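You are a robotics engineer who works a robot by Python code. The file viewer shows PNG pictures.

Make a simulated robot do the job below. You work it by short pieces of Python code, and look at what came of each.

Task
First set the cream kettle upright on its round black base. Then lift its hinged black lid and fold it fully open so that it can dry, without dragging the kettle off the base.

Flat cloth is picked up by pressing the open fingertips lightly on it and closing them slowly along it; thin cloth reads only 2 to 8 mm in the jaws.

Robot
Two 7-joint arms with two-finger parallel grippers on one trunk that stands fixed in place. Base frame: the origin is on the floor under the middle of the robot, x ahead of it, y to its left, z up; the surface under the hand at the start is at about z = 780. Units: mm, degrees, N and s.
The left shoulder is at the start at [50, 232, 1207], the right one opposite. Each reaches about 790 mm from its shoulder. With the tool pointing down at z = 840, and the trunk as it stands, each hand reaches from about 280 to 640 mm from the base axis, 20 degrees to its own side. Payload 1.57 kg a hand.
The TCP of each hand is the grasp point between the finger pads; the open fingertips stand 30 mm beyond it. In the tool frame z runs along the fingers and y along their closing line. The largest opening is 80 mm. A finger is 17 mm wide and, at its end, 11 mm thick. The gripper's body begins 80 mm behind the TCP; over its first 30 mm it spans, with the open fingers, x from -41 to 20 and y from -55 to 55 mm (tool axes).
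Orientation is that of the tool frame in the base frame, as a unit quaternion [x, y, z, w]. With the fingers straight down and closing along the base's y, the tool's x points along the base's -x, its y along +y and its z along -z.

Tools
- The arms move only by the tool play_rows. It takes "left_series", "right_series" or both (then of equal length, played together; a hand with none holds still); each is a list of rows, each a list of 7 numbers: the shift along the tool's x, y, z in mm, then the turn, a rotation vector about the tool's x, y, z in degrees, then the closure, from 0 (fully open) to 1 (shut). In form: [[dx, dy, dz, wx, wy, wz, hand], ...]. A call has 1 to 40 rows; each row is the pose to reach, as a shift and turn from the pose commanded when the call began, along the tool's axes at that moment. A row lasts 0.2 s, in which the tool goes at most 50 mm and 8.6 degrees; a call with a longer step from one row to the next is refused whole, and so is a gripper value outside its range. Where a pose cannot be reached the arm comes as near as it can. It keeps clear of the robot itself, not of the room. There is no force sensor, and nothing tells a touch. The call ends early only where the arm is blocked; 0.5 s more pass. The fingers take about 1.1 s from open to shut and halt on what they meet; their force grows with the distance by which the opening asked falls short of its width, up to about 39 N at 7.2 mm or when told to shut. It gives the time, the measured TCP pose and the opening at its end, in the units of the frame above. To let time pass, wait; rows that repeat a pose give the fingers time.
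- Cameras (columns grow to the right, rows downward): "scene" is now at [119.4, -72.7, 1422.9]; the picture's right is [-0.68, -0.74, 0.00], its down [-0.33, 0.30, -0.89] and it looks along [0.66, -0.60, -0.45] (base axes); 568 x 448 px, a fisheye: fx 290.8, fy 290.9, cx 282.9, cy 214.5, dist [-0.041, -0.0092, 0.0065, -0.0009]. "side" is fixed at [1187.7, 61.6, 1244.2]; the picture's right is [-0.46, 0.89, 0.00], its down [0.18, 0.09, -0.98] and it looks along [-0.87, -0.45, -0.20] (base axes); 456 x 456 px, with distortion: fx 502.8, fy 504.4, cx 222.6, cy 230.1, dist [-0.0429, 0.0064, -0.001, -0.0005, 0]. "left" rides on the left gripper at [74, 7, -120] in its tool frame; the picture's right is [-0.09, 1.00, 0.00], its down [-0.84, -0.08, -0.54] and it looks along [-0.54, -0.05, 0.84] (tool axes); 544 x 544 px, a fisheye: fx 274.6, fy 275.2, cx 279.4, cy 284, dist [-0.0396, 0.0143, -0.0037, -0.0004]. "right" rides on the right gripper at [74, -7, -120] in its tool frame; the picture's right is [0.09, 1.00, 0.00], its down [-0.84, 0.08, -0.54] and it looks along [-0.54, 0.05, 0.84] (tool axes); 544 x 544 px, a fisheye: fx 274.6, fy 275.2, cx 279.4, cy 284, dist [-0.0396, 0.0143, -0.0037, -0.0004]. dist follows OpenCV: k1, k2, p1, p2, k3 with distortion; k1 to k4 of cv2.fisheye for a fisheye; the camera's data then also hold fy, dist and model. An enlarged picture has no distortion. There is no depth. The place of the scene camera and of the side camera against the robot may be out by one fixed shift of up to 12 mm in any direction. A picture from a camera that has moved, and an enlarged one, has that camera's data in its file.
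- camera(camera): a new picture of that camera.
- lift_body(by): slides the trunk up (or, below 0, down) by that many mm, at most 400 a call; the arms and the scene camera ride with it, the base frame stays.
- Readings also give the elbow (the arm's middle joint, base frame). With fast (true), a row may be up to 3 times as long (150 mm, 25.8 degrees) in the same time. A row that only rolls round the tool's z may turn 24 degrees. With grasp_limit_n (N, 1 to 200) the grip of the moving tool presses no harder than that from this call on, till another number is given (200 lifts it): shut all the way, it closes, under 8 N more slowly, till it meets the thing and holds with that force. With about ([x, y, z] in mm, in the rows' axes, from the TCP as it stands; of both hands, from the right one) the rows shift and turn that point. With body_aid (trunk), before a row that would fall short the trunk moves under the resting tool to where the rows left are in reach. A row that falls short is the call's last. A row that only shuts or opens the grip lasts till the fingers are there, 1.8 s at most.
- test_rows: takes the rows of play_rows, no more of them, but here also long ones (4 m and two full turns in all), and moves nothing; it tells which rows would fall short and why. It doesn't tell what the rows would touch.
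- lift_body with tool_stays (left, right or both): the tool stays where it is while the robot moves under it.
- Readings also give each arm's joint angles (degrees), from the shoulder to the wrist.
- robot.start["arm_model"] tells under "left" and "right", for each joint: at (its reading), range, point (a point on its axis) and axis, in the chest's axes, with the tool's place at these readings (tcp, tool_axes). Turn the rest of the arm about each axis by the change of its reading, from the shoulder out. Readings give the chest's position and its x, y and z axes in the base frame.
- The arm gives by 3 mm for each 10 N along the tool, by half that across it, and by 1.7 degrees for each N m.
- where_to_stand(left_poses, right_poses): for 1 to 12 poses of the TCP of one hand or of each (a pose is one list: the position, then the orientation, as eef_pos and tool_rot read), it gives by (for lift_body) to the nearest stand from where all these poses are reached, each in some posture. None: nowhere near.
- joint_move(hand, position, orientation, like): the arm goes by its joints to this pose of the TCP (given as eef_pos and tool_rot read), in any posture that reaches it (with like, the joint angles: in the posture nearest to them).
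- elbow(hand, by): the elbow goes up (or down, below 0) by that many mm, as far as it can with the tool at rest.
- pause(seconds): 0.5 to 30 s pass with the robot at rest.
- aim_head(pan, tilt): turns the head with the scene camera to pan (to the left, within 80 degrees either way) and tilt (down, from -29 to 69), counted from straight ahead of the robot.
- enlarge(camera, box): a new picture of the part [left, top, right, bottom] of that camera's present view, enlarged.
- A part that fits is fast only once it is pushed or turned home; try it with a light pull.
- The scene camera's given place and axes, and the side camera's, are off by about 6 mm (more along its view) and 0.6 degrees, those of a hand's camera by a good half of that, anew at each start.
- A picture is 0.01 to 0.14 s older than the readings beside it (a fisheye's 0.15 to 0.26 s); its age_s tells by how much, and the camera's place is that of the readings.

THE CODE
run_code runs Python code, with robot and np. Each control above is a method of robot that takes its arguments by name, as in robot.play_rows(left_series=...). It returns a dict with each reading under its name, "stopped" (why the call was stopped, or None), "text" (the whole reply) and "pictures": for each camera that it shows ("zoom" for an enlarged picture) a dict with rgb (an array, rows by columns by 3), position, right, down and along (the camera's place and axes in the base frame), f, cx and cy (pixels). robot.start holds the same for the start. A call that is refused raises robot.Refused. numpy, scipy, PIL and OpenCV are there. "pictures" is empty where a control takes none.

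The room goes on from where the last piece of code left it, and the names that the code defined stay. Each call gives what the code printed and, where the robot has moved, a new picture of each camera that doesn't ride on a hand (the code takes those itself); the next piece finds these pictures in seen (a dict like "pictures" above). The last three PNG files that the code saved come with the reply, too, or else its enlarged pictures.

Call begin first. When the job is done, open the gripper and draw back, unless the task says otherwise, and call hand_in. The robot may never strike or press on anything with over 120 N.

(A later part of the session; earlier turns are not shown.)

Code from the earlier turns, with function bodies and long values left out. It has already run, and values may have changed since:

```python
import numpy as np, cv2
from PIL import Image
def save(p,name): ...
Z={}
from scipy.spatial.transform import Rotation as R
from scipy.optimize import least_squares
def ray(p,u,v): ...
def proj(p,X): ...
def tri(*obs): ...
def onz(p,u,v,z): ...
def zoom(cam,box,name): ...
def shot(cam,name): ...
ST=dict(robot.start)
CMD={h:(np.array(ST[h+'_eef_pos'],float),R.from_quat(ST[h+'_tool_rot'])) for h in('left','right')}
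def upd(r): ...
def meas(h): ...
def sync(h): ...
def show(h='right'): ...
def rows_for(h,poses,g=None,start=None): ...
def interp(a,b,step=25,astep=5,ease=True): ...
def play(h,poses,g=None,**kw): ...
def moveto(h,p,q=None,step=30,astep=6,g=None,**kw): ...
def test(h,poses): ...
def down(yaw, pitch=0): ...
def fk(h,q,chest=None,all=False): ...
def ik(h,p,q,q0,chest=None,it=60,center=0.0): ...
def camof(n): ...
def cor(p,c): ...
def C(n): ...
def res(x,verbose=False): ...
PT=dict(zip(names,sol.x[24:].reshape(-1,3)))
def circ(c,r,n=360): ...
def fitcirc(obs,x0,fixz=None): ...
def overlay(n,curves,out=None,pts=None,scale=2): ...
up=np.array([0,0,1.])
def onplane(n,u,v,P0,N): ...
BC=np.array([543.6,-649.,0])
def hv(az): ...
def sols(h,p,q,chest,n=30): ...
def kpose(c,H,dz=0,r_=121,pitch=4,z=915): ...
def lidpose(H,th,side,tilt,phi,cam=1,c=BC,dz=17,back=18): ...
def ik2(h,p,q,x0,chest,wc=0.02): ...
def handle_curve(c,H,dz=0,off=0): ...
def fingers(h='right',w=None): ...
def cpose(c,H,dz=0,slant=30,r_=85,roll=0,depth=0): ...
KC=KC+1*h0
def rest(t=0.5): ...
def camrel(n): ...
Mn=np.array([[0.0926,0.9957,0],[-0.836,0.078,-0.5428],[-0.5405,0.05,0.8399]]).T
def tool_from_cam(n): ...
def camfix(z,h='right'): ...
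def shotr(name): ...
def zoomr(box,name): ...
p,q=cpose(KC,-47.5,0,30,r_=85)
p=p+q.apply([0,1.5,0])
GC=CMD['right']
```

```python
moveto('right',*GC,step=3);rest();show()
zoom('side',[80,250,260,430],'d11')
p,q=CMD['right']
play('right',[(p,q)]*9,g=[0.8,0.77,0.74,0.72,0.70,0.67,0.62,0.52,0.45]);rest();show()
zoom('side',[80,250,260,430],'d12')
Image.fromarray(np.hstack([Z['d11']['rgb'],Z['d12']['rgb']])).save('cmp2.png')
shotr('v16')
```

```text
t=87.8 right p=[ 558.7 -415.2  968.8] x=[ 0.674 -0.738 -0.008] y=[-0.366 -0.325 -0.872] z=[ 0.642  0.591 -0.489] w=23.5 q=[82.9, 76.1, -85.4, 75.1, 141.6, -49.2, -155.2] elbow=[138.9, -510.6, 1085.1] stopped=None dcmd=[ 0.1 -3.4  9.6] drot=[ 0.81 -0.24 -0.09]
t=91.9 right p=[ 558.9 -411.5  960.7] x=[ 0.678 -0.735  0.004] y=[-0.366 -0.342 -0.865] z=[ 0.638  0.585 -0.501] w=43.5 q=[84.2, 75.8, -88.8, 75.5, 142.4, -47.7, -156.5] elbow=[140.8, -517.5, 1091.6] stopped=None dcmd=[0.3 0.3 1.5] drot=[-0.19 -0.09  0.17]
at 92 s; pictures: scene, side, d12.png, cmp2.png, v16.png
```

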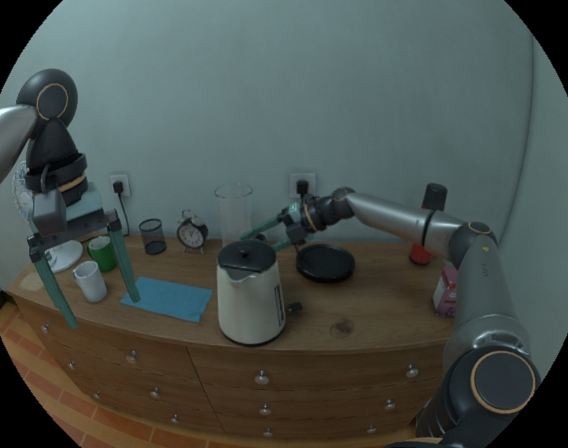

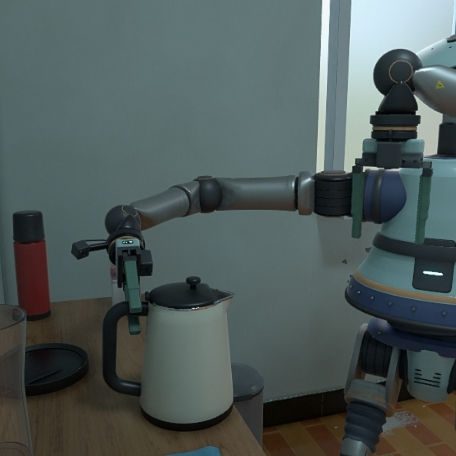

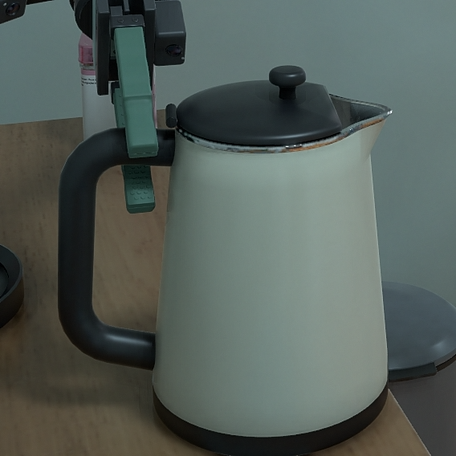

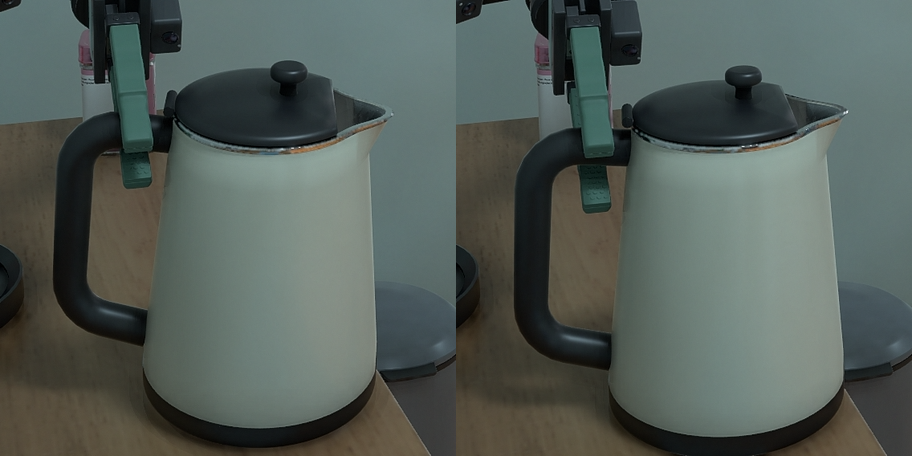

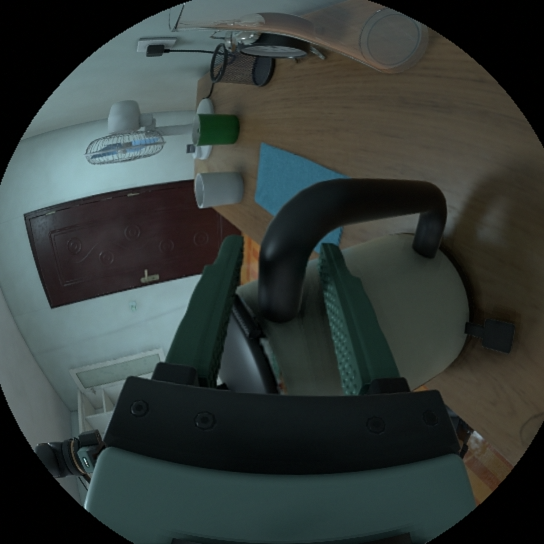

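```python
p,q=CMD['right']
moveto('right',p+q.apply([2,0,-85]),q,step=12);rest();show()
shotr('v17');zoomr([200,150,430,380],'v17k');zoom('side',[80,250,260,440],'d13');zoom('scene',[200,225,330,355],'s2')
```

```text
t=95.0 right p=[ 506.4 -463.1 1001.9] x=[ 0.678 -0.735  0.004] y=[-0.366 -0.342 -0.865] z=[ 0.638  0.585 -0.501] w=43.5 q=[86.8, 85.4, -84.6, 76.9, 141.6, -58.3, -156.2] elbow=[94.1, -524.4, 1097.6] stopped=None dcmd=[ 0.8 -0.1  0.2] drot=[-0.19 -0.09  0.17]
at 95 s; pictures: scene, side, v17k.png, d13.png, s2.png
```

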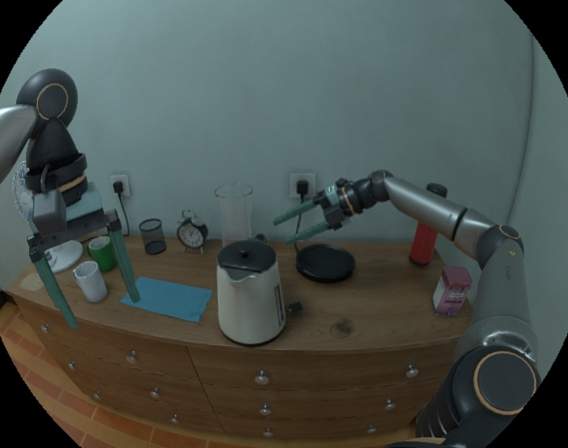

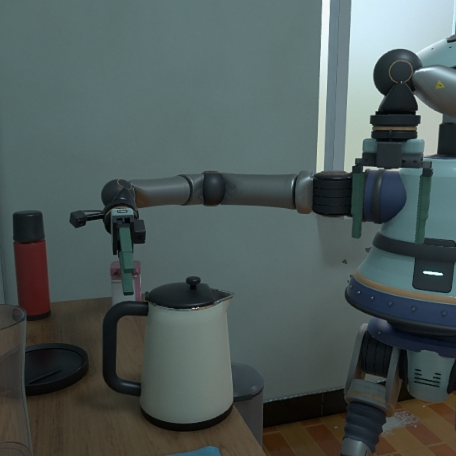

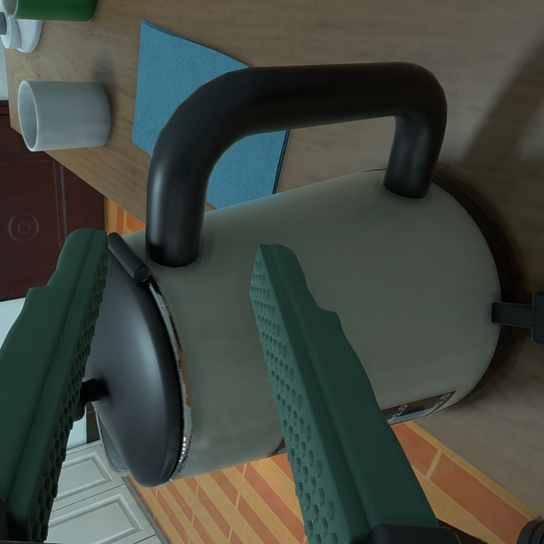

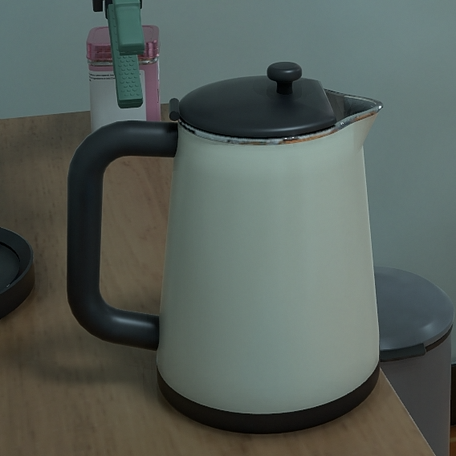

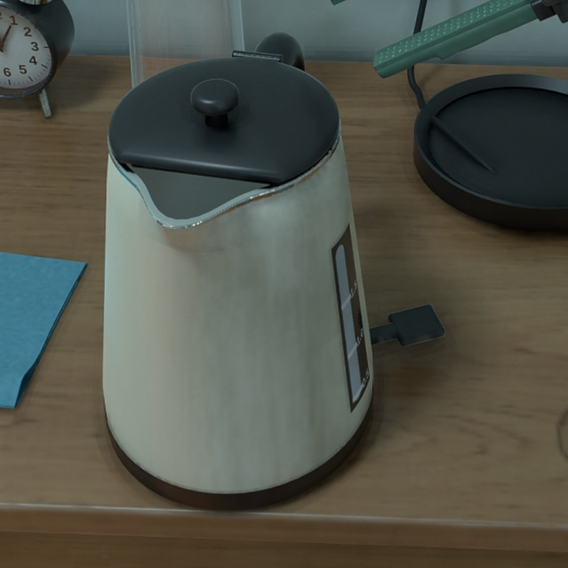

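```python
KC0=np.array([498.3,-344.9,783.]);Rk0=R.from_euler('z',-47.5,degrees=True)
PT['spout']=tri((C('s1'),176,283),(C('d1'),379,92),(C('r2'),472,214),(C('v2k'),315,62),(C('v4k'),86,255))[0]
KM={k:Rk0.inv().apply(PT[k]-KC0) for k in('knob','hinge','switch','spout','lidR','lidL')}
for k in KM: print(k,KM[k].round(1))
def fitk(obs,x0,planar=True,z=783):
    def pose(x): return (np.array([x[0],x[1],z]),R.from_euler('z',x[2],degrees=True)) if planar else (x[:3],R.from_euler('ZYX',x[3:],degrees=True))
    def f(x):
        c,q=pose(x);out=[]
        for k,n,u,v in obs:
            o,d=ray(C(n),u,v);P=c+q.apply(KM[k]);e=(P-o)-((P-o)@d)*d;out+=list(e)
        return np.array(out)
    s=least_squares(f,x0,loss='soft_l1');return s.x.round(1),np.linalg.norm(f(s.x).reshape(-1,3),axis=1).round(1)
print(fitk([('knob','d13',284,66),('hinge','d13',174,108),('spout','d13',382,104),('knob','s2',215,93),('hinge','s2',256,55),('switch','s2',417,322),('spout','s2',178,226),('hinge','v17k',128,257)],[505,-340,-55]))
print(proj(C('s2'),[PT['clB'],PT['cord']]))
```

```text
knob [-13.1  -0.  225.9]
hinge [ 62.1  -0.  200.1]
switch [ 54.7 -96.5  23. ]
spout [-79.4   0.7 193.9]
lidR [-41.5 -40.  201.8]
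lidL [-41.2  40.  202.9]
(array([ 509.8, -344.3,  -52.7]), array([0.7, 0.6, 2. , 1.2, 0.9, 0.2, 1.8, 2.5]))
[[ 86.40131202 263.41058086]
 [493.9361816  170.44060739]]
at 95 s; pictures: none, as the robot has not moved
```

```python
KC=np.array([509.8,-344.3,0]);HK=-52.7;HF=-147.5
for cz in (1095,1020,950):
    x=ST['right_joint angles'];ch=[0,0,cz]
    P=[CMD['right'],cpose(KC,HK,0,15,depth=-85),cpose(KC,HK,0,0,depth=-85),cpose(KC,HK,0,0),cpose(KC,HK,55,0)]
    for t in (.2,.4,.6,.8,1): P.append(cpose(KC+(BC-KC)*t,HK+(HF-HK)*t,55,0))
    P.append(cpose(BC,HF,17,0));P.append(cpose(BC,HF,17,0,depth=-80))
    print(cz)
    for p,q in P:
        x,e,pts=ik2('right',p,q,x,ch);print('  ',p.round(),x.round(),round(e,1),'wrist',pts[5].round(),'elbow',pts[3].round())
print(test('right',P[1:]))
```

```text
1095
   [ 506. -463. 1002.] [  83.   85.  -80.   77.  141.  -59. -155.] 0.0 wrist [ 372. -586. 1107.] elbow [  93. -524. 1093.]
   [ 496. -462.  982.] [ 139.   96. -144.   87.  157.  -43. -169.] 7.6 wrist [ 330. -579. 1045.] elbow [  51. -526. 1071.]
   [ 494. -463.  960.] [ 143.  108. -144.   94.  153.  -38. -169.] 42.6 wrist [ 296. -567. 1009.] elbow [  15. -516. 1023.]
   [ 561. -412.  960.] [  16.   53.    0.   76.  134.  -49. -169.] 0.0 wrist [ 394. -539.  961.] elbow [ 119. -468.  932.]
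   [ 561. -412. 1016.] [  20.   51.    8.   81.  120.  -53. -155.] 0.0 wrist [ 394. -539. 1015.] elbow [ 133. -462.  930.]
   [ 543. -486. 1016.] [   8.   49.   23.   89.  105.  -42. -143.] 0.0 wrist [ 344. -552. 1015.] elbow [  94. -460.  913.]
   [ 522. -551. 1016.] [   1.   46.   31.   96.   79.  -32. -121.] 0.0 wrist [ 312. -549. 1015.] elbow [  70. -453.  900.]
   [ 502. -607. 1016.] [   8.   34.   38.  100.   43.  -37. -105.] 0.0 wrist [ 304. -537. 1015.] elbow [ 100. -407.  863.]
   [ 484. -655. 1016.] [ 20.  23.  42. 100.  13. -40. -97.] 0.0 wrist [ 320. -524. 1015.] elbow [ 154. -360.  850.]
   [ 472. -695. 1016.] [ 34.  14.  46.  93. -20. -35. -90.] 0.0 wrist [ 359. -518. 1015.] elbow [ 221. -315.  869.]
   [ 472. -695.  978.] [ 31.  12.  48.  90. -21. -29. -87.] 0.0 wrist [ 359. -518.  977.] elbow [ 208. -307.  857.]
   [ 429. -627.  978.] [ 20.   3.  45. 110. -23. -37. -83.] 0.0 wrist [ 316. -450.  977.] elbow [ 165. -262.  825.]
1020
   [ 506. -463. 1002.] [  93.   83.  -76.   74.  133.  -68. -144.] 0.0 wrist [ 372. -586. 1107.] elbow [ 105. -522. 1028.]
   [ 496. -462.  982.] [  92.   93.  -89.   85.  156.  -48. -161.] 0.0 wrist [ 335. -585. 1037.] elbow [  55. -527. 1021.]
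   [ 494. -463.  960.] [ 149.  104. -144.   90.  159.  -43. -169.] 17.0 wrist [ 312. -580.  978.] elbow [  33. -521.  961.]
   [ 561. -412.  960.] [  25.   70.  -16.   81.  152.  -41. -169.] 0.0 wrist [ 394. -539.  961.] elbow [ 112. -507.  932.]
   [ 561. -412. 1016.] [  29.   65.   -5.   83.  132.  -46. -150.] 0.0 wrist [ 394. -539. 1015.] elbow [ 127. -499.  921.]
   [ 543. -486. 1016.] [   8.   65.   18.   91.  113.  -34. -134.] 0.0 wrist [ 344. -552. 1015.] elbow [  84. -503.  907.]
   [ 522. -551. 1016.] [   0.   59.   31.   98.   76.  -32. -105.] 0.0 wrist [ 312. -549. 1015.] elbow [  68. -491.  879.]
   [ 502. -607. 1016.] [  9.  48.  34. 102.  40. -42. -87.] 0.0 wrist [ 304. -537. 1015.] elbow [  94. -460.  837.]
   [ 484. -655. 1016.] [ 18.  40.  33. 102.  11. -49. -77.] 0.0 wrist [ 320. -524. 1015.] elbow [ 135. -430.  818.]
   [ 472. -695. 1016.] [ 29.  34.  29.  95. -19. -52. -67.] 0.0 wrist [ 359. -518. 1015.] elbow [ 182. -406.  821.]
   [ 472. -695.  978.] [ 25.  31.  31.  94. -21. -47. -64.] 0.0 wrist [ 359. -518.  977.] elbow [ 170. -393.  803.]
   [ 429. -627.  978.] [ 16.  24.  32. 115. -23. -57. -66.] 0.0 wrist [ 316. -450.  977.] elbow [ 140. -361.  770.]
950
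   [ 506. -463. 1002.] [ 104.   78.  -74.   68.  127.  -78. -137.] 0.0 wrist [ 372. -586. 1107.] elbow [ 128. -516.  975.]
   [ 496. -462.  982.] [  97.   90.  -80.   83.  145.  -55. -146.] 0.0 wrist [ 335. -585. 1037.] elbow [  67. -527.  956.]
   [ 494. -463.  960.] [ 155.   99. -144.   86.  161.  -47. -165.] 1.6 wrist [ 325. -589.  962.] elbow [  51. -525.  913.]
   [ 561. -412.  960.] [  52.   79.  -43.   83.  161.  -38. -166.] 0.0 wrist [ 394. -539.  961.] elbow [ 112. -519.  920.]
   [ 561. -412. 1016.] [  53.   75.  -30.   81.  141.  -44. -147.] 0.0 wrist [ 394. -539. 1015.] elbow [ 129. -514.  912.]
   [ 543. -486. 1016.] [  52.   91.  -40.   90.  151.  -23. -148.] 0.0 wrist [ 344. -552. 1016.] elbow [  65. -527.  957.]
   [ 522. -551. 1016.] [  38.  103.  -36.   96.  135.   -2. -124.] 0.0 wrist [ 312. -549. 1015.] elbow [  28. -521. 1005.]
   [ 502. -607. 1016.] [  10.  125.  -31.  100.  151.   24. -116.] 0.0 wrist [ 304. -537. 1015.] elbow [  40. -480. 1110.]
   [ 484. -655. 1016.] [-11. 144. -37.  99. 161.  39. -96.] 13.5 wrist [ 309. -540. 1012.] elbow [ 109. -415. 1174.]
   [ 472. -695. 1016.] [-15. 144. -42.  92. 161.  38. -90.] 55.8 wrist [ 303. -575. 1012.] elbow [ 124. -416. 1169.]
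   [ 472. -695.  978.] [-21. 144. -43.  94. 161.  42. -86.] 55.2 wrist [ 302. -573.  981.] elbow [ 145. -416. 1160.]
   [ 429. -627.  978.] [ -6. 144. -46. 115. 161.  56. -99.] 62.1 wrist [ 251. -511.  962.] elbow [  87. -417. 1177.]
every row is in reach
at 95 s; pictures: scene, side
```

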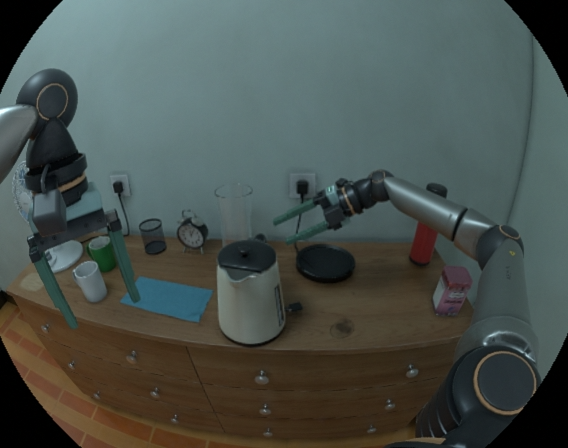

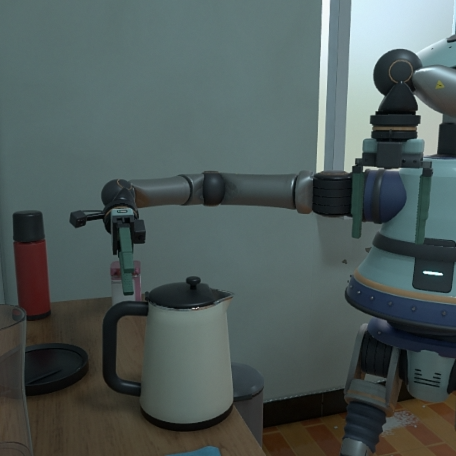

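```python
for cz in (1095,1020):
    x=[87,85,-85,77,-39,58,24];ch=[0,0,cz]
    P=[CMD['right'],cpose(KC,HK,0,15,depth=-85),cpose(KC,HK,0,0,depth=-85),cpose(KC,HK,0,0),cpose(KC,HK,55,0)]
    for t in np.linspace(.1,1,10): P.append(cpose(KC+(BC-KC)*t,HK+(HF-HK)*t,55,0))
    P.append(cpose(BC,HF,17,0));P.append(cpose(BC,HF,17,0,depth=-80))
    print(cz)
    for p,q in P:
        x,e,pts=ik2('right',p,q,x,ch);print('  ',p.round(),x.round(),round(e,1),'wrist',pts[5].round(),'elbow',pts[3].round())
```

```text
1095
   [ 506. -463. 1002.] [ 86.  86. -84.  77. -39.  58.  24.] 0.0 wrist [ 372. -586. 1107.] elbow [  93. -524. 1094.]
   [ 496. -462.  982.] [ 79.  92. -91.  84.  -8.  44.  -1.] 0.0 wrist [ 335. -585. 1037.] elbow [  60. -527. 1093.]
   [ 494. -463.  960.] [ 67.  88. -94.  79.  26.  52. -33.] 0.0 wrist [ 327. -591.  960.] elbow [  77. -526. 1083.]
   [ 561. -412.  960.] [ 69.  77. -90.  76.  25.  43. -32.] 0.0 wrist [ 394. -539.  960.] elbow [ 129. -515. 1064.]
   [ 561. -412. 1016.] [ 75.  80. -88.  81.  16.  39. -20.] 0.0 wrist [ 394. -539. 1015.] elbow [ 116. -519. 1078.]
   [ 553. -450. 1016.] [ 72.  86. -86.  85.  23.  31. -27.] 0.0 wrist [ 367. -548. 1015.] elbow [  91. -524. 1083.]
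   [ 543. -486. 1016.] [ 70.  90. -85.  89.  37.  24. -39.] 0.0 wrist [ 344. -552. 1015.] elbow [  69. -527. 1090.]
   [ 533. -520. 1016.] [ 71.  93. -87.  92.  59.  19. -60.] 0.0 wrist [ 326. -552. 1015.] elbow [  52. -527. 1095.]
   [ 522. -551. 1016.] [ 70.  96. -87.  96.  91.  17. -91.] 0.0 wrist [ 312. -549. 1015.] elbow [  40. -527. 1100.]
   [ 512. -580. 1016.] [  64.   97.  -82.   98.  122.   21. -119.] 0.0 wrist [ 305. -544. 1015.] elbow [  34. -527. 1106.]
   [ 502. -607. 1016.] [  56.   98.  -76.  100.  141.   29. -136.] 0.0 wrist [ 304. -537. 1015.] elbow [  35. -526. 1111.]
   [ 492. -632. 1016.] [  49.   97.  -69.  100.  153.   38. -146.] 0.0 wrist [ 309. -530. 1015.] elbow [  40. -527. 1113.]
   [ 484. -655. 1016.] [  11.   99.  -35.   99.  161.   48. -145.] 0.7 wrist [ 319. -524. 1015.] elbow [  59. -525. 1133.]
   [ 477. -675. 1016.] [ 128.   93. -144.   97.  161.   54. -159.] 9.8 wrist [ 332. -524. 1003.] elbow [  56. -527. 1079.]
   [ 472. -695. 1016.] [   4.   79.  -12.   92.  161.   62. -169.] 11.9 wrist [ 357. -520.  999.] elbow [  74. -521. 1039.]
   [ 472. -695.  978.] [   7.   77.  -16.   90.  161.   62. -169.] 2.0 wrist [ 359. -518.  975.] elbow [  77. -518. 1025.]
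   [ 429. -627.  978.] [ -23.   78.    8.  110.  161.   76. -169.] 1.1 wrist [ 316. -450.  976.] elbow [  45. -521. 1033.]
1020
   [ 506. -463. 1002.] [ 96.  83. -79.  74. -47.  68.  35.] 0.0 wrist [ 372. -586. 1107.] elbow [ 104. -522. 1029.]
   [ 496. -462.  982.] [ 90.  93. -87.  85. -24.  48.  19.] 0.0 wrist [ 335. -585. 1037.] elbow [  55. -527. 1021.]
   [ 494. -463.  960.] [ 83.  93. -95.  84.  13.  47. -16.] 0.0 wrist [ 327. -591.  961.] elbow [  54. -527. 1018.]
   [ 561. -412.  960.] [ 82.  81. -92.  82.  13.  38. -16.] 0.0 wrist [ 394. -539.  960.] elbow [ 114. -520. 1010.]
   [ 561. -412. 1016.] [ 88.  82. -89.  83.   1.  37.  -1.] 0.0 wrist [ 394. -539. 1015.] elbow [ 109. -521. 1019.]
   [ 553. -450. 1016.] [ 87.  88. -88.  87.   1.  28.  -2.] 0.0 wrist [ 367. -548. 1015.] elbow [  82. -525. 1019.]
   [ 543. -486. 1016.] [ 85.  92. -87.  91.   3.  19.  -3.] 0.0 wrist [ 344. -552. 1015.] elbow [  59. -527. 1020.]
   [ 533. -520. 1016.] [ 87.  96. -88.  95.   7.  10.  -7.] 0.0 wrist [ 326. -552. 1016.] elbow [  41. -527. 1021.]
   [ 522. -551. 1016.] [ 96.  98. -96.  98.   7.  -0.  -7.] 0.0 wrist [ 312. -549. 1016.] elbow [  28. -526. 1016.]
   [ 512. -580. 1016.] [ 98. 100. -97. 100.   1. -11.  -3.] 0.0 wrist [ 305. -544. 1016.] elbow [  20. -526. 1013.]
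   [ 502. -607. 1016.] [ 96. 100. -96. 102.  -0. -21.  -1.] 0.0 wrist [ 304. -537. 1015.] elbow [  18. -525. 1015.]
   [ 492. -632. 1016.] [ 93.  99. -94. 102.  -1. -32.   1.] 0.0 wrist [ 309. -530. 1015.] elbow [  23. -526. 1017.]
   [ 484. -655. 1016.] [ 91.  97. -92. 102.  -1. -43.   1.] 0.0 wrist [ 320. -524. 1015.] elbow [  34. -527. 1019.]
   [ 477. -675. 1016.] [ 89.  94. -90.  99.  -1. -54.   1.] 0.0 wrist [ 337. -519. 1015.] elbow [  51. -527. 1020.]
   [ 472. -695. 1016.] [ 88.  89. -88.  95.  -1. -63.   1.] 0.0 wrist [ 359. -518. 1015.] elbow [  73. -526. 1020.]
   [ 472. -695.  978.] [ 82.  89. -90.  94.  -5. -64.   9.] 0.0 wrist [ 359. -518.  978.] elbow [  76. -526. 1016.]
   [ 429. -627.  978.] [ 80.  95. -89. 115.  -5. -78.   9.] 0.0 wrist [ 316. -450.  978.] elbow [  44. -527. 1021.]
at 95 s; pictures: none, as the robot has not moved
```

```python
xa=np.array([97,92,-84,90,140,-22,-150.]);xb=np.array([97,92,-84,90,-40,22,30.])
pF,QF=fk('right',xa);qF=R.from_matrix(QF);print(pF.round(),QF.round(2))
print([fk('right',xa+(xb-xa)*t)[0].round().tolist() for t in np.linspace(0,1,7)])
p,q=CMD['right'];W=(p+q.apply([0,0,-10])+80*up,q)
print(test('right',[W,(pF,qF)]))
moveto('right',*W,step=20);moveto('right',pF,qF);show()
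```

```text
[ 539. -504. 1161.] [[ 0.25  0.03  0.97]
 [-0.95 -0.2   0.25]
 [ 0.2  -0.98 -0.02]]
[[539.0, -504.0, 1161.0], [546.0, -547.0, 1163.0], [545.0, -570.0, 1187.0], [541.0, -565.0, 1213.0], [538.0, -540.0, 1222.0], [538.0, -513.0, 1203.0], [539.0, -504.0, 1161.0]]
every row is in reach
t=99.1 right p=[ 537.1 -503.1 1161.7] x=[ 0.252 -0.947  0.197] y=[ 0.019 -0.199 -0.98 ] z=[ 0.967  0.251 -0.033] w=43.5 q=[90.0, 92.1, -76.6, 90.1, 138.6, -22.5, -148.3] elbow=[57.3, -526.6, 1099.5] stopped=None dcmd=[-2.2  1.3  0.9] drot=[-0.05  0.44 -0.17]
at 99 s; pictures: scene, side
```

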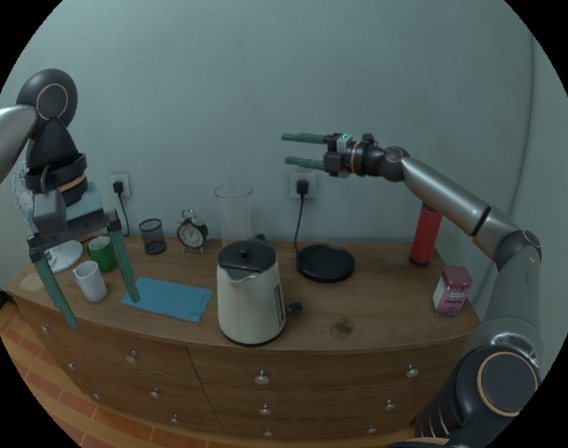

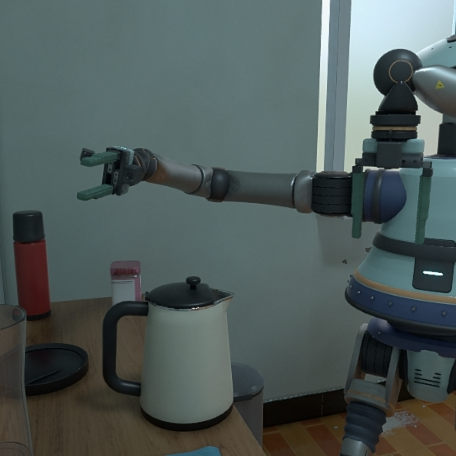

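```python
xb=np.array([98,82,-88,76,-30,30,22.]);pF,QF=fk('right',xb);qF=R.from_matrix(QF);A=np.array(ST['right_joint angles'])
print([fk('right',A+(xb-A)*t)[0].round().tolist() for t in np.linspace(0,1,7)])
try:
    r=robot.joint_move(hand='right',position=list(pF),orientation=list(qF.as_quat()),like=list(xb));upd(r);CMD['right']=(pF,qF);show()
except robot.Refused as e: print('refused',e)
print(ST['chest position'])
```

```text
[[538.0, -504.0, 1163.0], [554.0, -553.0, 1166.0], [561.0, -578.0, 1190.0], [565.0, -573.0, 1214.0], [570.0, -544.0, 1219.0], [578.0, -512.0, 1192.0], [584.0, -500.0, 1138.0]]
t=103.5 right p=[ 583.9 -500.3 1138. ] x=[ 0.352 -0.927  0.132] y=[-0.035 -0.154 -0.987] z=[ 0.935  0.343 -0.087] w=43.5 q=[101.6, 81.8, -91.2, 75.5, -29.8, 30.5, 22.4] elbow=[112.6, -521.9, 1104.0] stopped=None dcmd=[ 0.1 -0.5 -0.2] drot=[0.18 0.02 0.07]
[-0.0, -0.2, 1093.5]
at 104 s; pictures: scene, side
```

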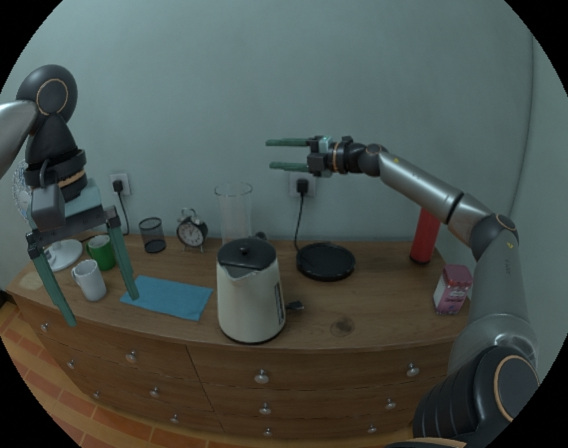

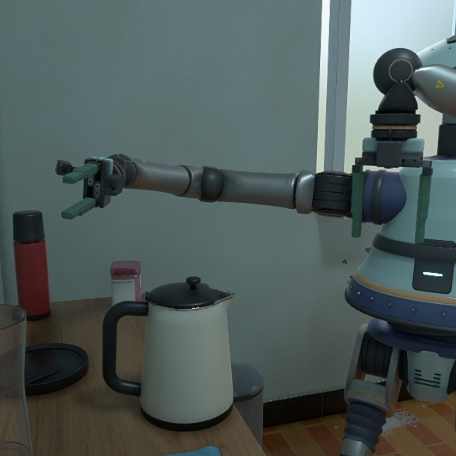

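```python
moveto('right',*cpose(KC,HK,160,0,depth=-80),g=0.36)
r=robot.lift_body(by=-80);upd(r);sync('left');sync('right');show();print(ST['chest position'],ST['left_eef_pos'])
P=[cpose(KC,HK,0,0,depth=-75),cpose(KC,HK,0,0),cpose(KC,HK,55,0)]+[cpose(KC+(BC-KC)*t,HK+(HF-HK)*t,55,0) for t in np.linspace(.1,1,10)]+[cpose(BC,HF,17,0),cpose(BC,HF,17,0,depth=-80)]
print(test('right',P))
moveto('right',*P[0],step=15);rest();show()
shotr('v18');zoomr([200,150,480,430],'v18k')
overlay('v18k',[handle_curve(KC,HK)]+fingers()+[circ(KC+984*up,59),circ(KC+783*up,77)])
```

```text
t=106.7 right p=[ 495.7 -461.1 1041. ] x=[ 0.603 -0.798  0.004] y=[ 0.001 -0.004 -1.   ] z=[ 0.798  0.603 -0.001] w=51.5 q=[97.7, 93.7, -91.8, 85.7, -6.7, 45.5, 8.2] elbow=[50.9, -530.8, 1011.6] stopped=None dcmd=[0. 0. 0.] drot=[0. 0. 0.]
[0.5, -0.3, 1013.1] [407.6, -50.5, 1027.4]
every row is in reach
t=109.2 right p=[ 500.3 -454.7  960.4] x=[ 0.61  -0.792  0.   ] y=[ 0.  0. -1.] z=[0.792 0.61  0.   ] w=51.5 q=[90.4, 92.2, -100.4, 85.0, 10.8, 45.7, -14.1] elbow=[55.7, -530.2, 1009.1] stopped=None dcmd=[-1.3  2.7 -0.1] drot=[ 0.  -0.   0.3]
at 109 s; pictures: scene, side, v18.png, v18k.png, v18k_o.png
```

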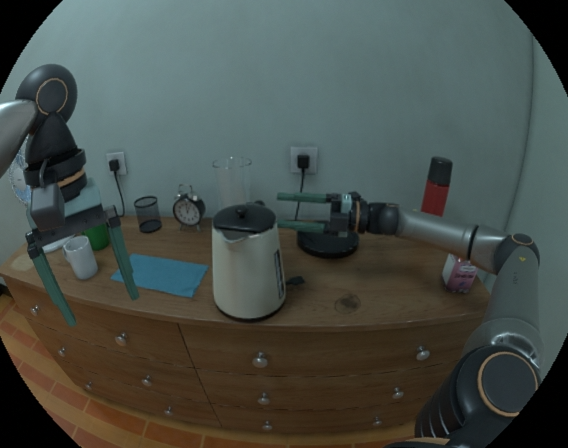

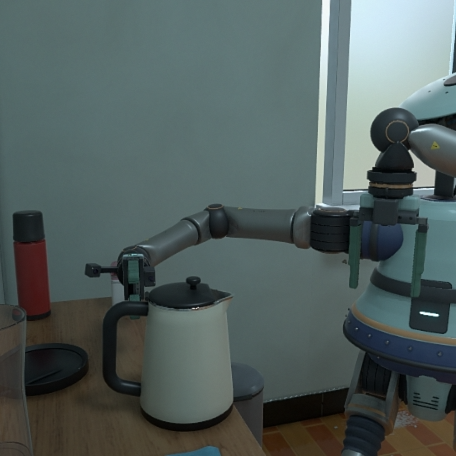

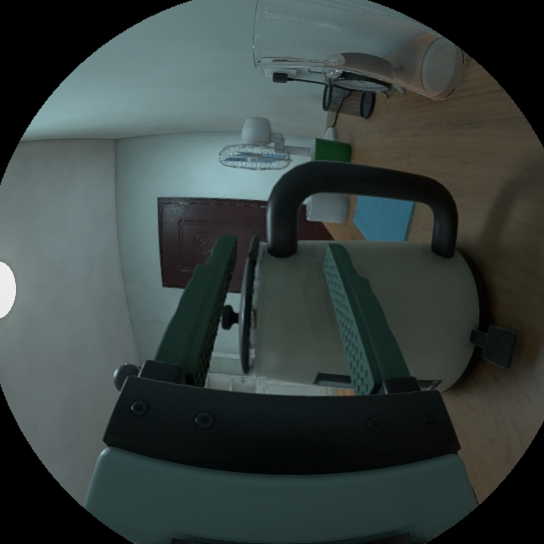

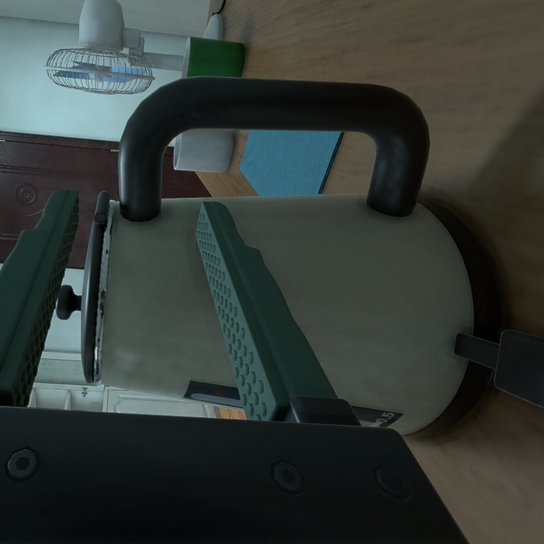

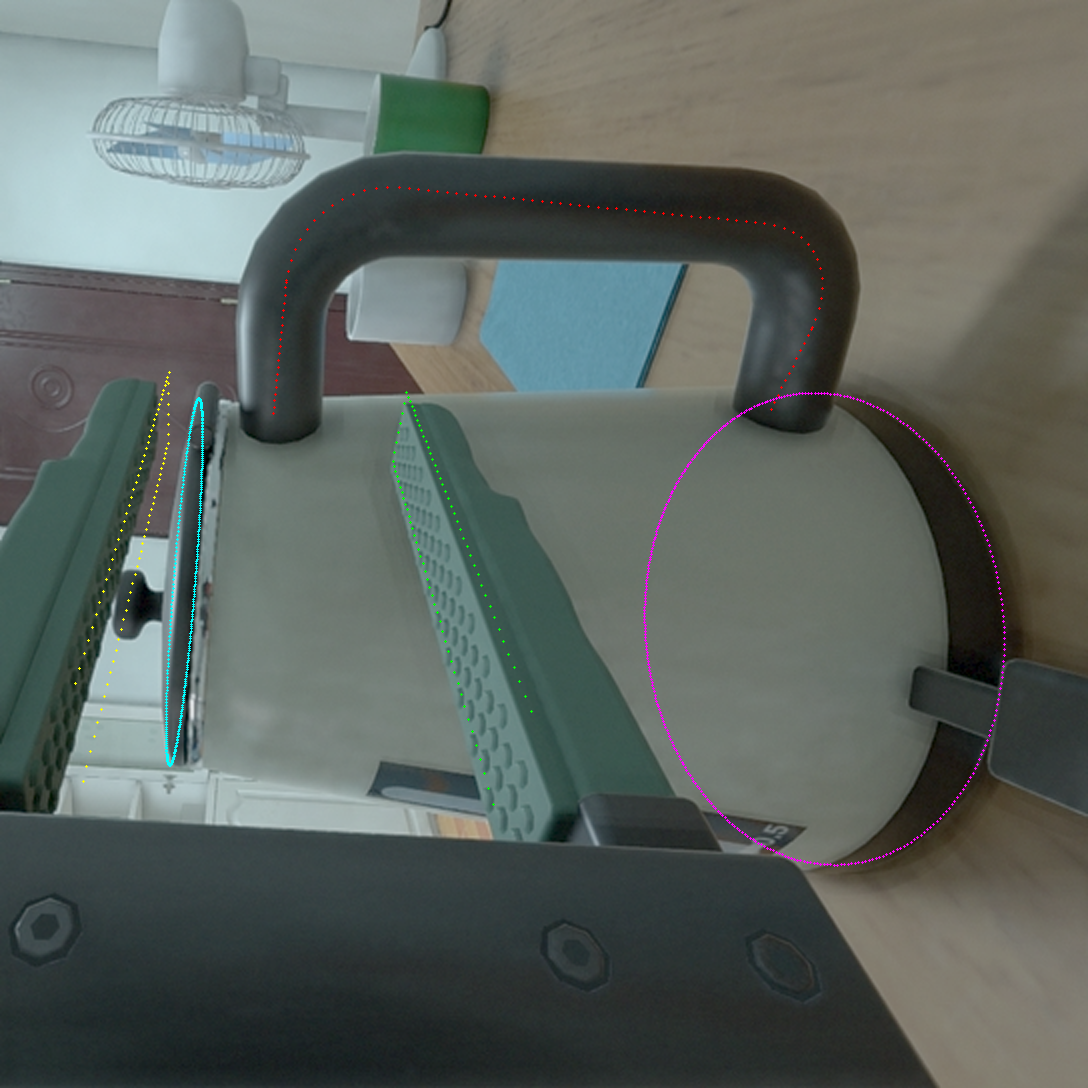

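```python
moveto('right',*cpose(KC,HK,0,0,r_=85,depth=-30),step=10)
moveto('right',*cpose(KC,HK,0,0,r_=85,depth=0),step=7);rest();show()
shotr('v19');zoomr([200,190,370,360],'v19k');zoom('side',[80,250,200,370],'d14')
overlay('v19k',[handle_curve(KC,HK)]+fingers())
```

```text
t=113.3 right p=[ 560.5 -410.7  961. ] x=[ 0.61  -0.792  0.   ] y=[ 0.  0. -1.] z=[0.792 0.61  0.   ] w=51.5 q=[88.8, 81.4, -98.7, 81.8, 13.9, 38.4, -16.0] elbow=[115.4, -520.4, 1007.2] stopped=None dcmd=[-0.8  1.2  0.5] drot=[ 0.  -0.   0.3]
at 113 s; pictures: scene, side, v19k.png, d14.png, v19k_o.png
```

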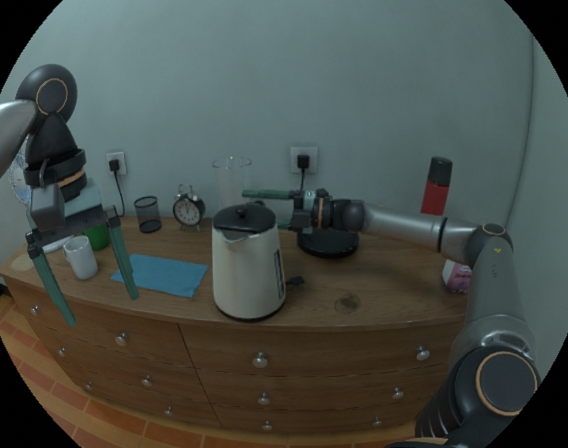

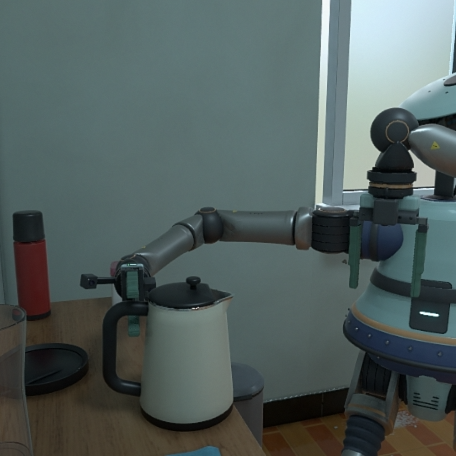

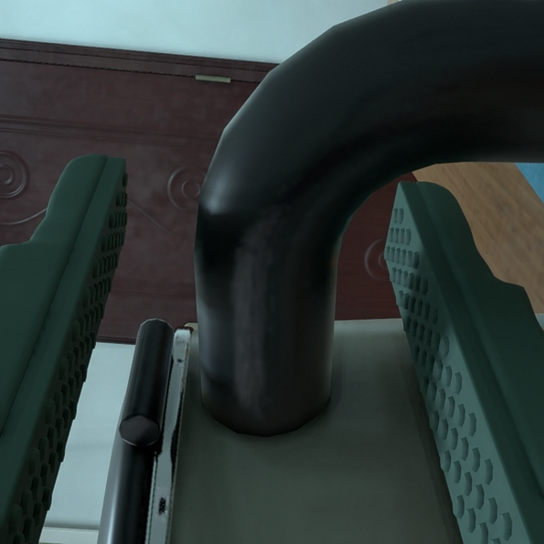

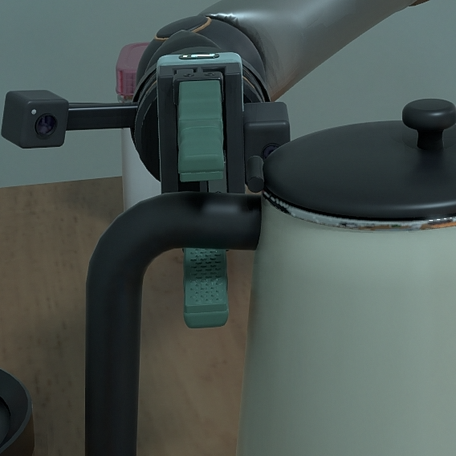

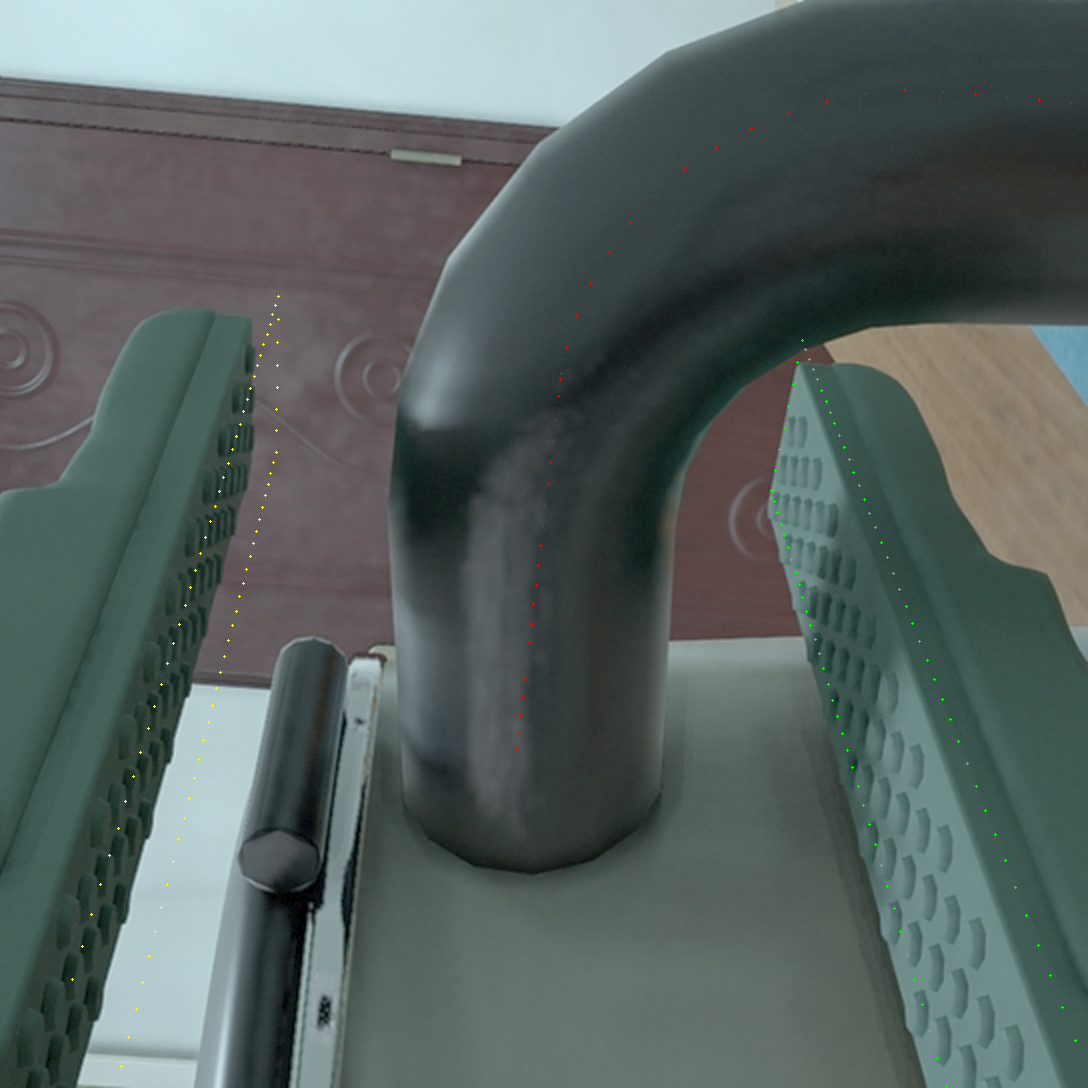

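```python
p,q=CMD['right']
play('right',[(p,q)]*10,g=[0.5,0.55]+list(np.linspace(0.6,0.8,6))+[1,1]);rest();show()
G0=meas('right');GC=CMD['right']
shotr('v20');zoom('side',[80,250,260,440],'d15')
moveto('right',p+8*up,q,step=3);rest(1);show()
shotr('v21');zoom('side',[80,250,260,440],'d16')
def side_by(a,b,name): Image.fromarray(np.hstack([Z[a]['rgb'],Z[b]['rgb']])).save(name)
side_by('v20','v21','cmp1.png');side_by('d15','d16','cmp2.png')
```

```text
t=116.6 right p=[ 560.7 -412.3  958.8] x=[ 0.61  -0.793  0.011] y=[ 0.007 -0.008 -1.   ] z=[0.793 0.61  0.001] w=24.6 q=[88.6, 81.4, -98.7, 81.6, 13.9, 38.6, -16.6] elbow=[115.1, -522.0, 1008.8] stopped=None dcmd=[-0.6 -0.4 -1.7] drot=[-0.47 -0.4   0.26]
t=118.7 right p=[ 559.4 -410.6  967.4] x=[ 0.612 -0.791  0.   ] y=[ 0.003  0.002 -1.   ] z=[0.791 0.612 0.003] w=24.6 q=[89.7, 81.6, -98.4, 81.9, 12.4, 38.3, -14.1] elbow=[109.4, -520.6, 1009.9] stopped=None dcmd=[-1.9  1.3 -1.1] drot=[ 0.11 -0.14  0.44]
at 119 s; pictures: scene, side, d16.png, cmp1.png, cmp2.png
```

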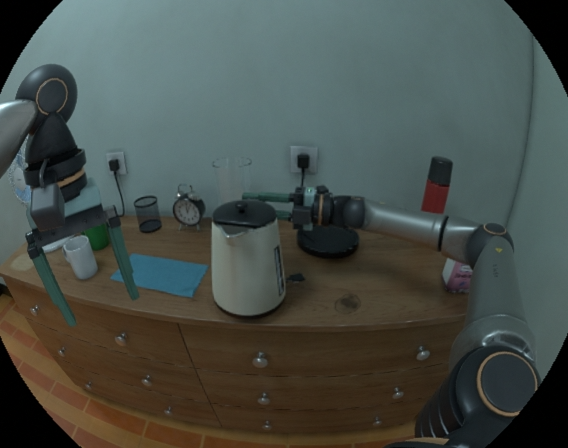

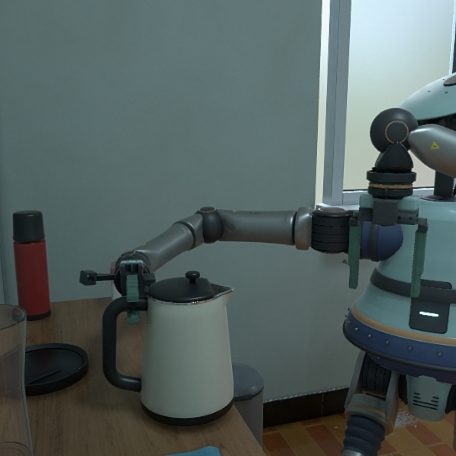

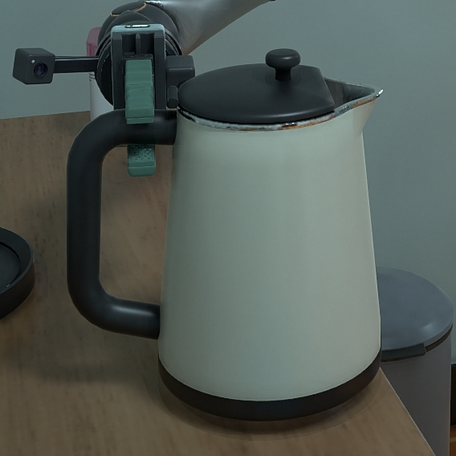

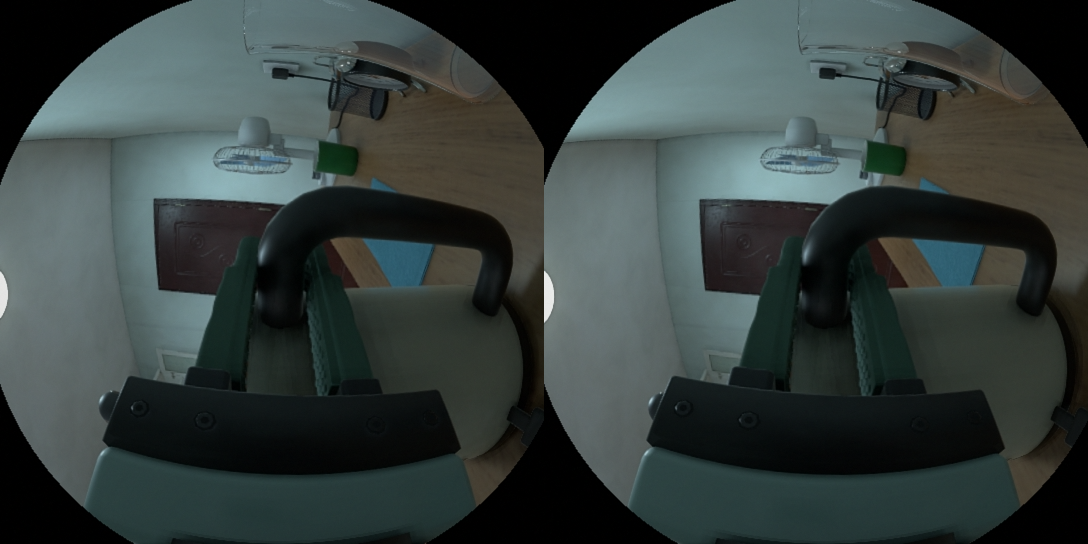

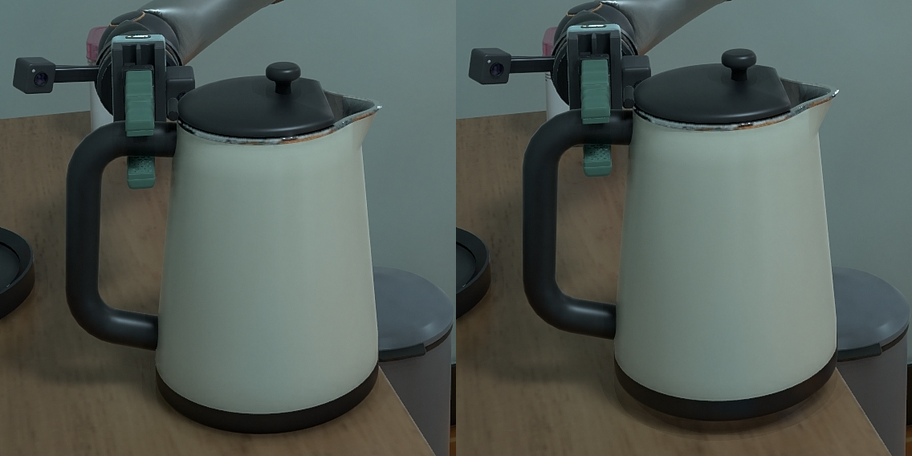

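```python
moveto('right',*cpose(KC,HK,55,0),step=8);rest();show()
shotr('v22')
ts=np.arange(1,41)/40;ts=3*ts**2-2*ts**3
P=[cpose(KC+(BC-KC)*t,HK+(HF-HK)*t,55,0) for t in ts]
tt=test('right',P);print(tt)
if tt.startswith('every'):
    play('right',P);rest(1);show()
shotr('v23');side_by('v22','v23','cmp1.png');print(ST['chest position'])
```

```text
t=121.9 right p=[ 560.3 -410.9 1015.4] x=[ 0.605 -0.797 -0.003] y=[ 0.001  0.004 -1.   ] z=[0.797 0.605 0.003] w=24.6 q=[96.1, 82.4, -96.6, 83.3, 1.9, 36.4, -0.9] elbow=[110.6, -520.1, 1016.0] stopped=None dcmd=[-1.   1.  -0.1] drot=[ 0.25 -0.04 -0.1 ]
every row is in reach
t=131.2 right p=[ 473.5 -695.5 1013.7] x=[-0.838 -0.545 -0.005] y=[ 0.     0.009 -1.   ] z=[ 0.545 -0.838 -0.007] w=24.5 q=[67.2, 89.4, -67.1, 95.2, 0.1, -62.8, -0.1] elbow=[71.9, -527.0, 1016.1] stopped=None dcmd=[ 1.6 -0.8 -1.8] drot=[ 0.51 -0.02  0.53]
[0.3, -1.4, 1015.3]
at 131 s; pictures: scene, side, v22.png, v23.png, cmp1.png
```

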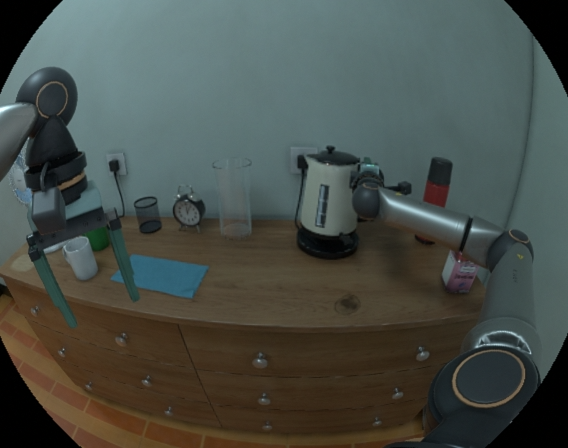

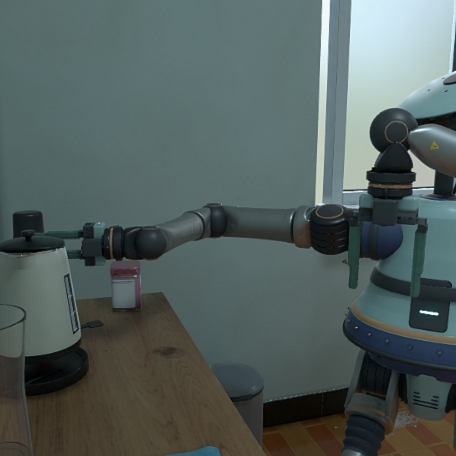

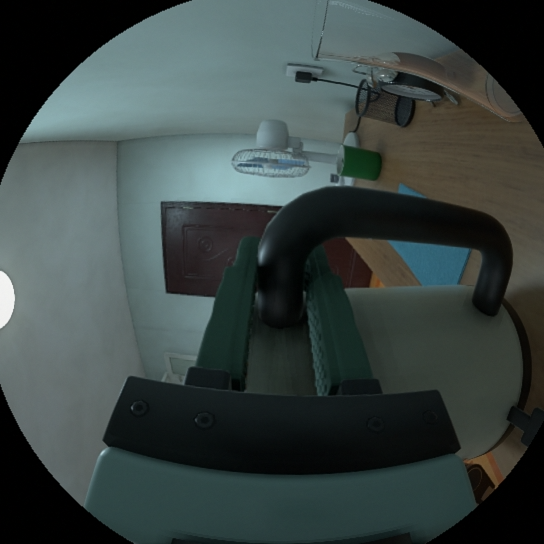

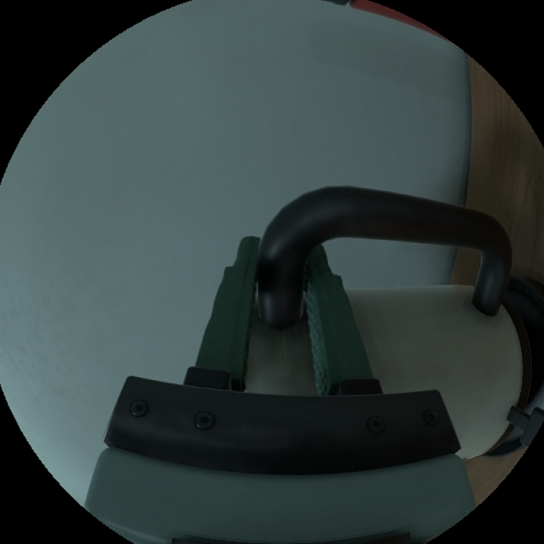

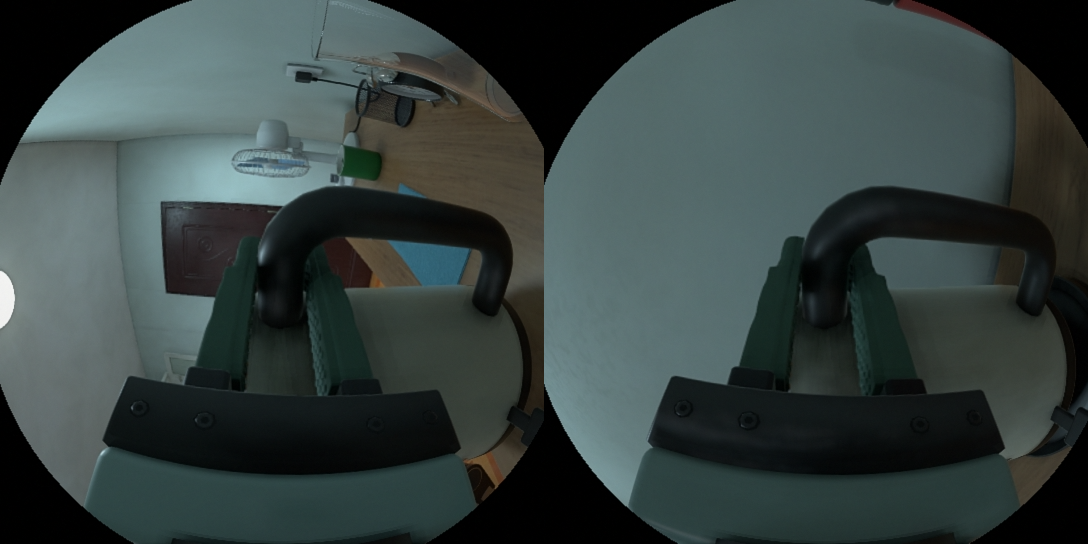

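```python
moveto('right',*cpose(BC,HF,34,0),step=5);rest(1);show()
def kpose_now():
    p,q=meas('right');T=q*G0[1].inv();return p+T.apply(np.array([KC[0],KC[1],783])-G0[0]),T
c,T=kpose_now();print(c.round(1),T.apply(up).round(3))
zoom('scene',[288,195,368,275],'s3');zoom('side',[0,310,110,420],'d17');shotr('v24');zoomr([440,255,544,470],'v24k')
def foot(dz=0,r_=77): 
    c,T=kpose_now();return c+T.apply(circ([0,0,dz],r_))
cur=[circ(BC+807.5*up,89.3),foot(),foot(14,77.5)]
overlay('s3',cur);overlay('d17',cur);overlay('v24k',cur)
```

```text
t=134.4 right p=[ 472.6 -694.2  993.2] x=[-0.838 -0.545 -0.004] y=[ 0.001  0.006 -1.   ] z=[ 0.545 -0.838 -0.005] w=24.5 q=[65.0, 89.4, -68.7, 95.4, -2.3, -63.0, 4.2] elbow=[74.6, -527.3, 1012.3] stopped=None dcmd=[ 0.7  0.5 -1.3] drot=[ 0.36 -0.06  0.53]
[ 546.1 -646.6  818.7] [-0.01  -0.013  1.   ]
at 134 s; pictures: scene, side, s3_o.png, d17_o.png, v24k_o.png
```

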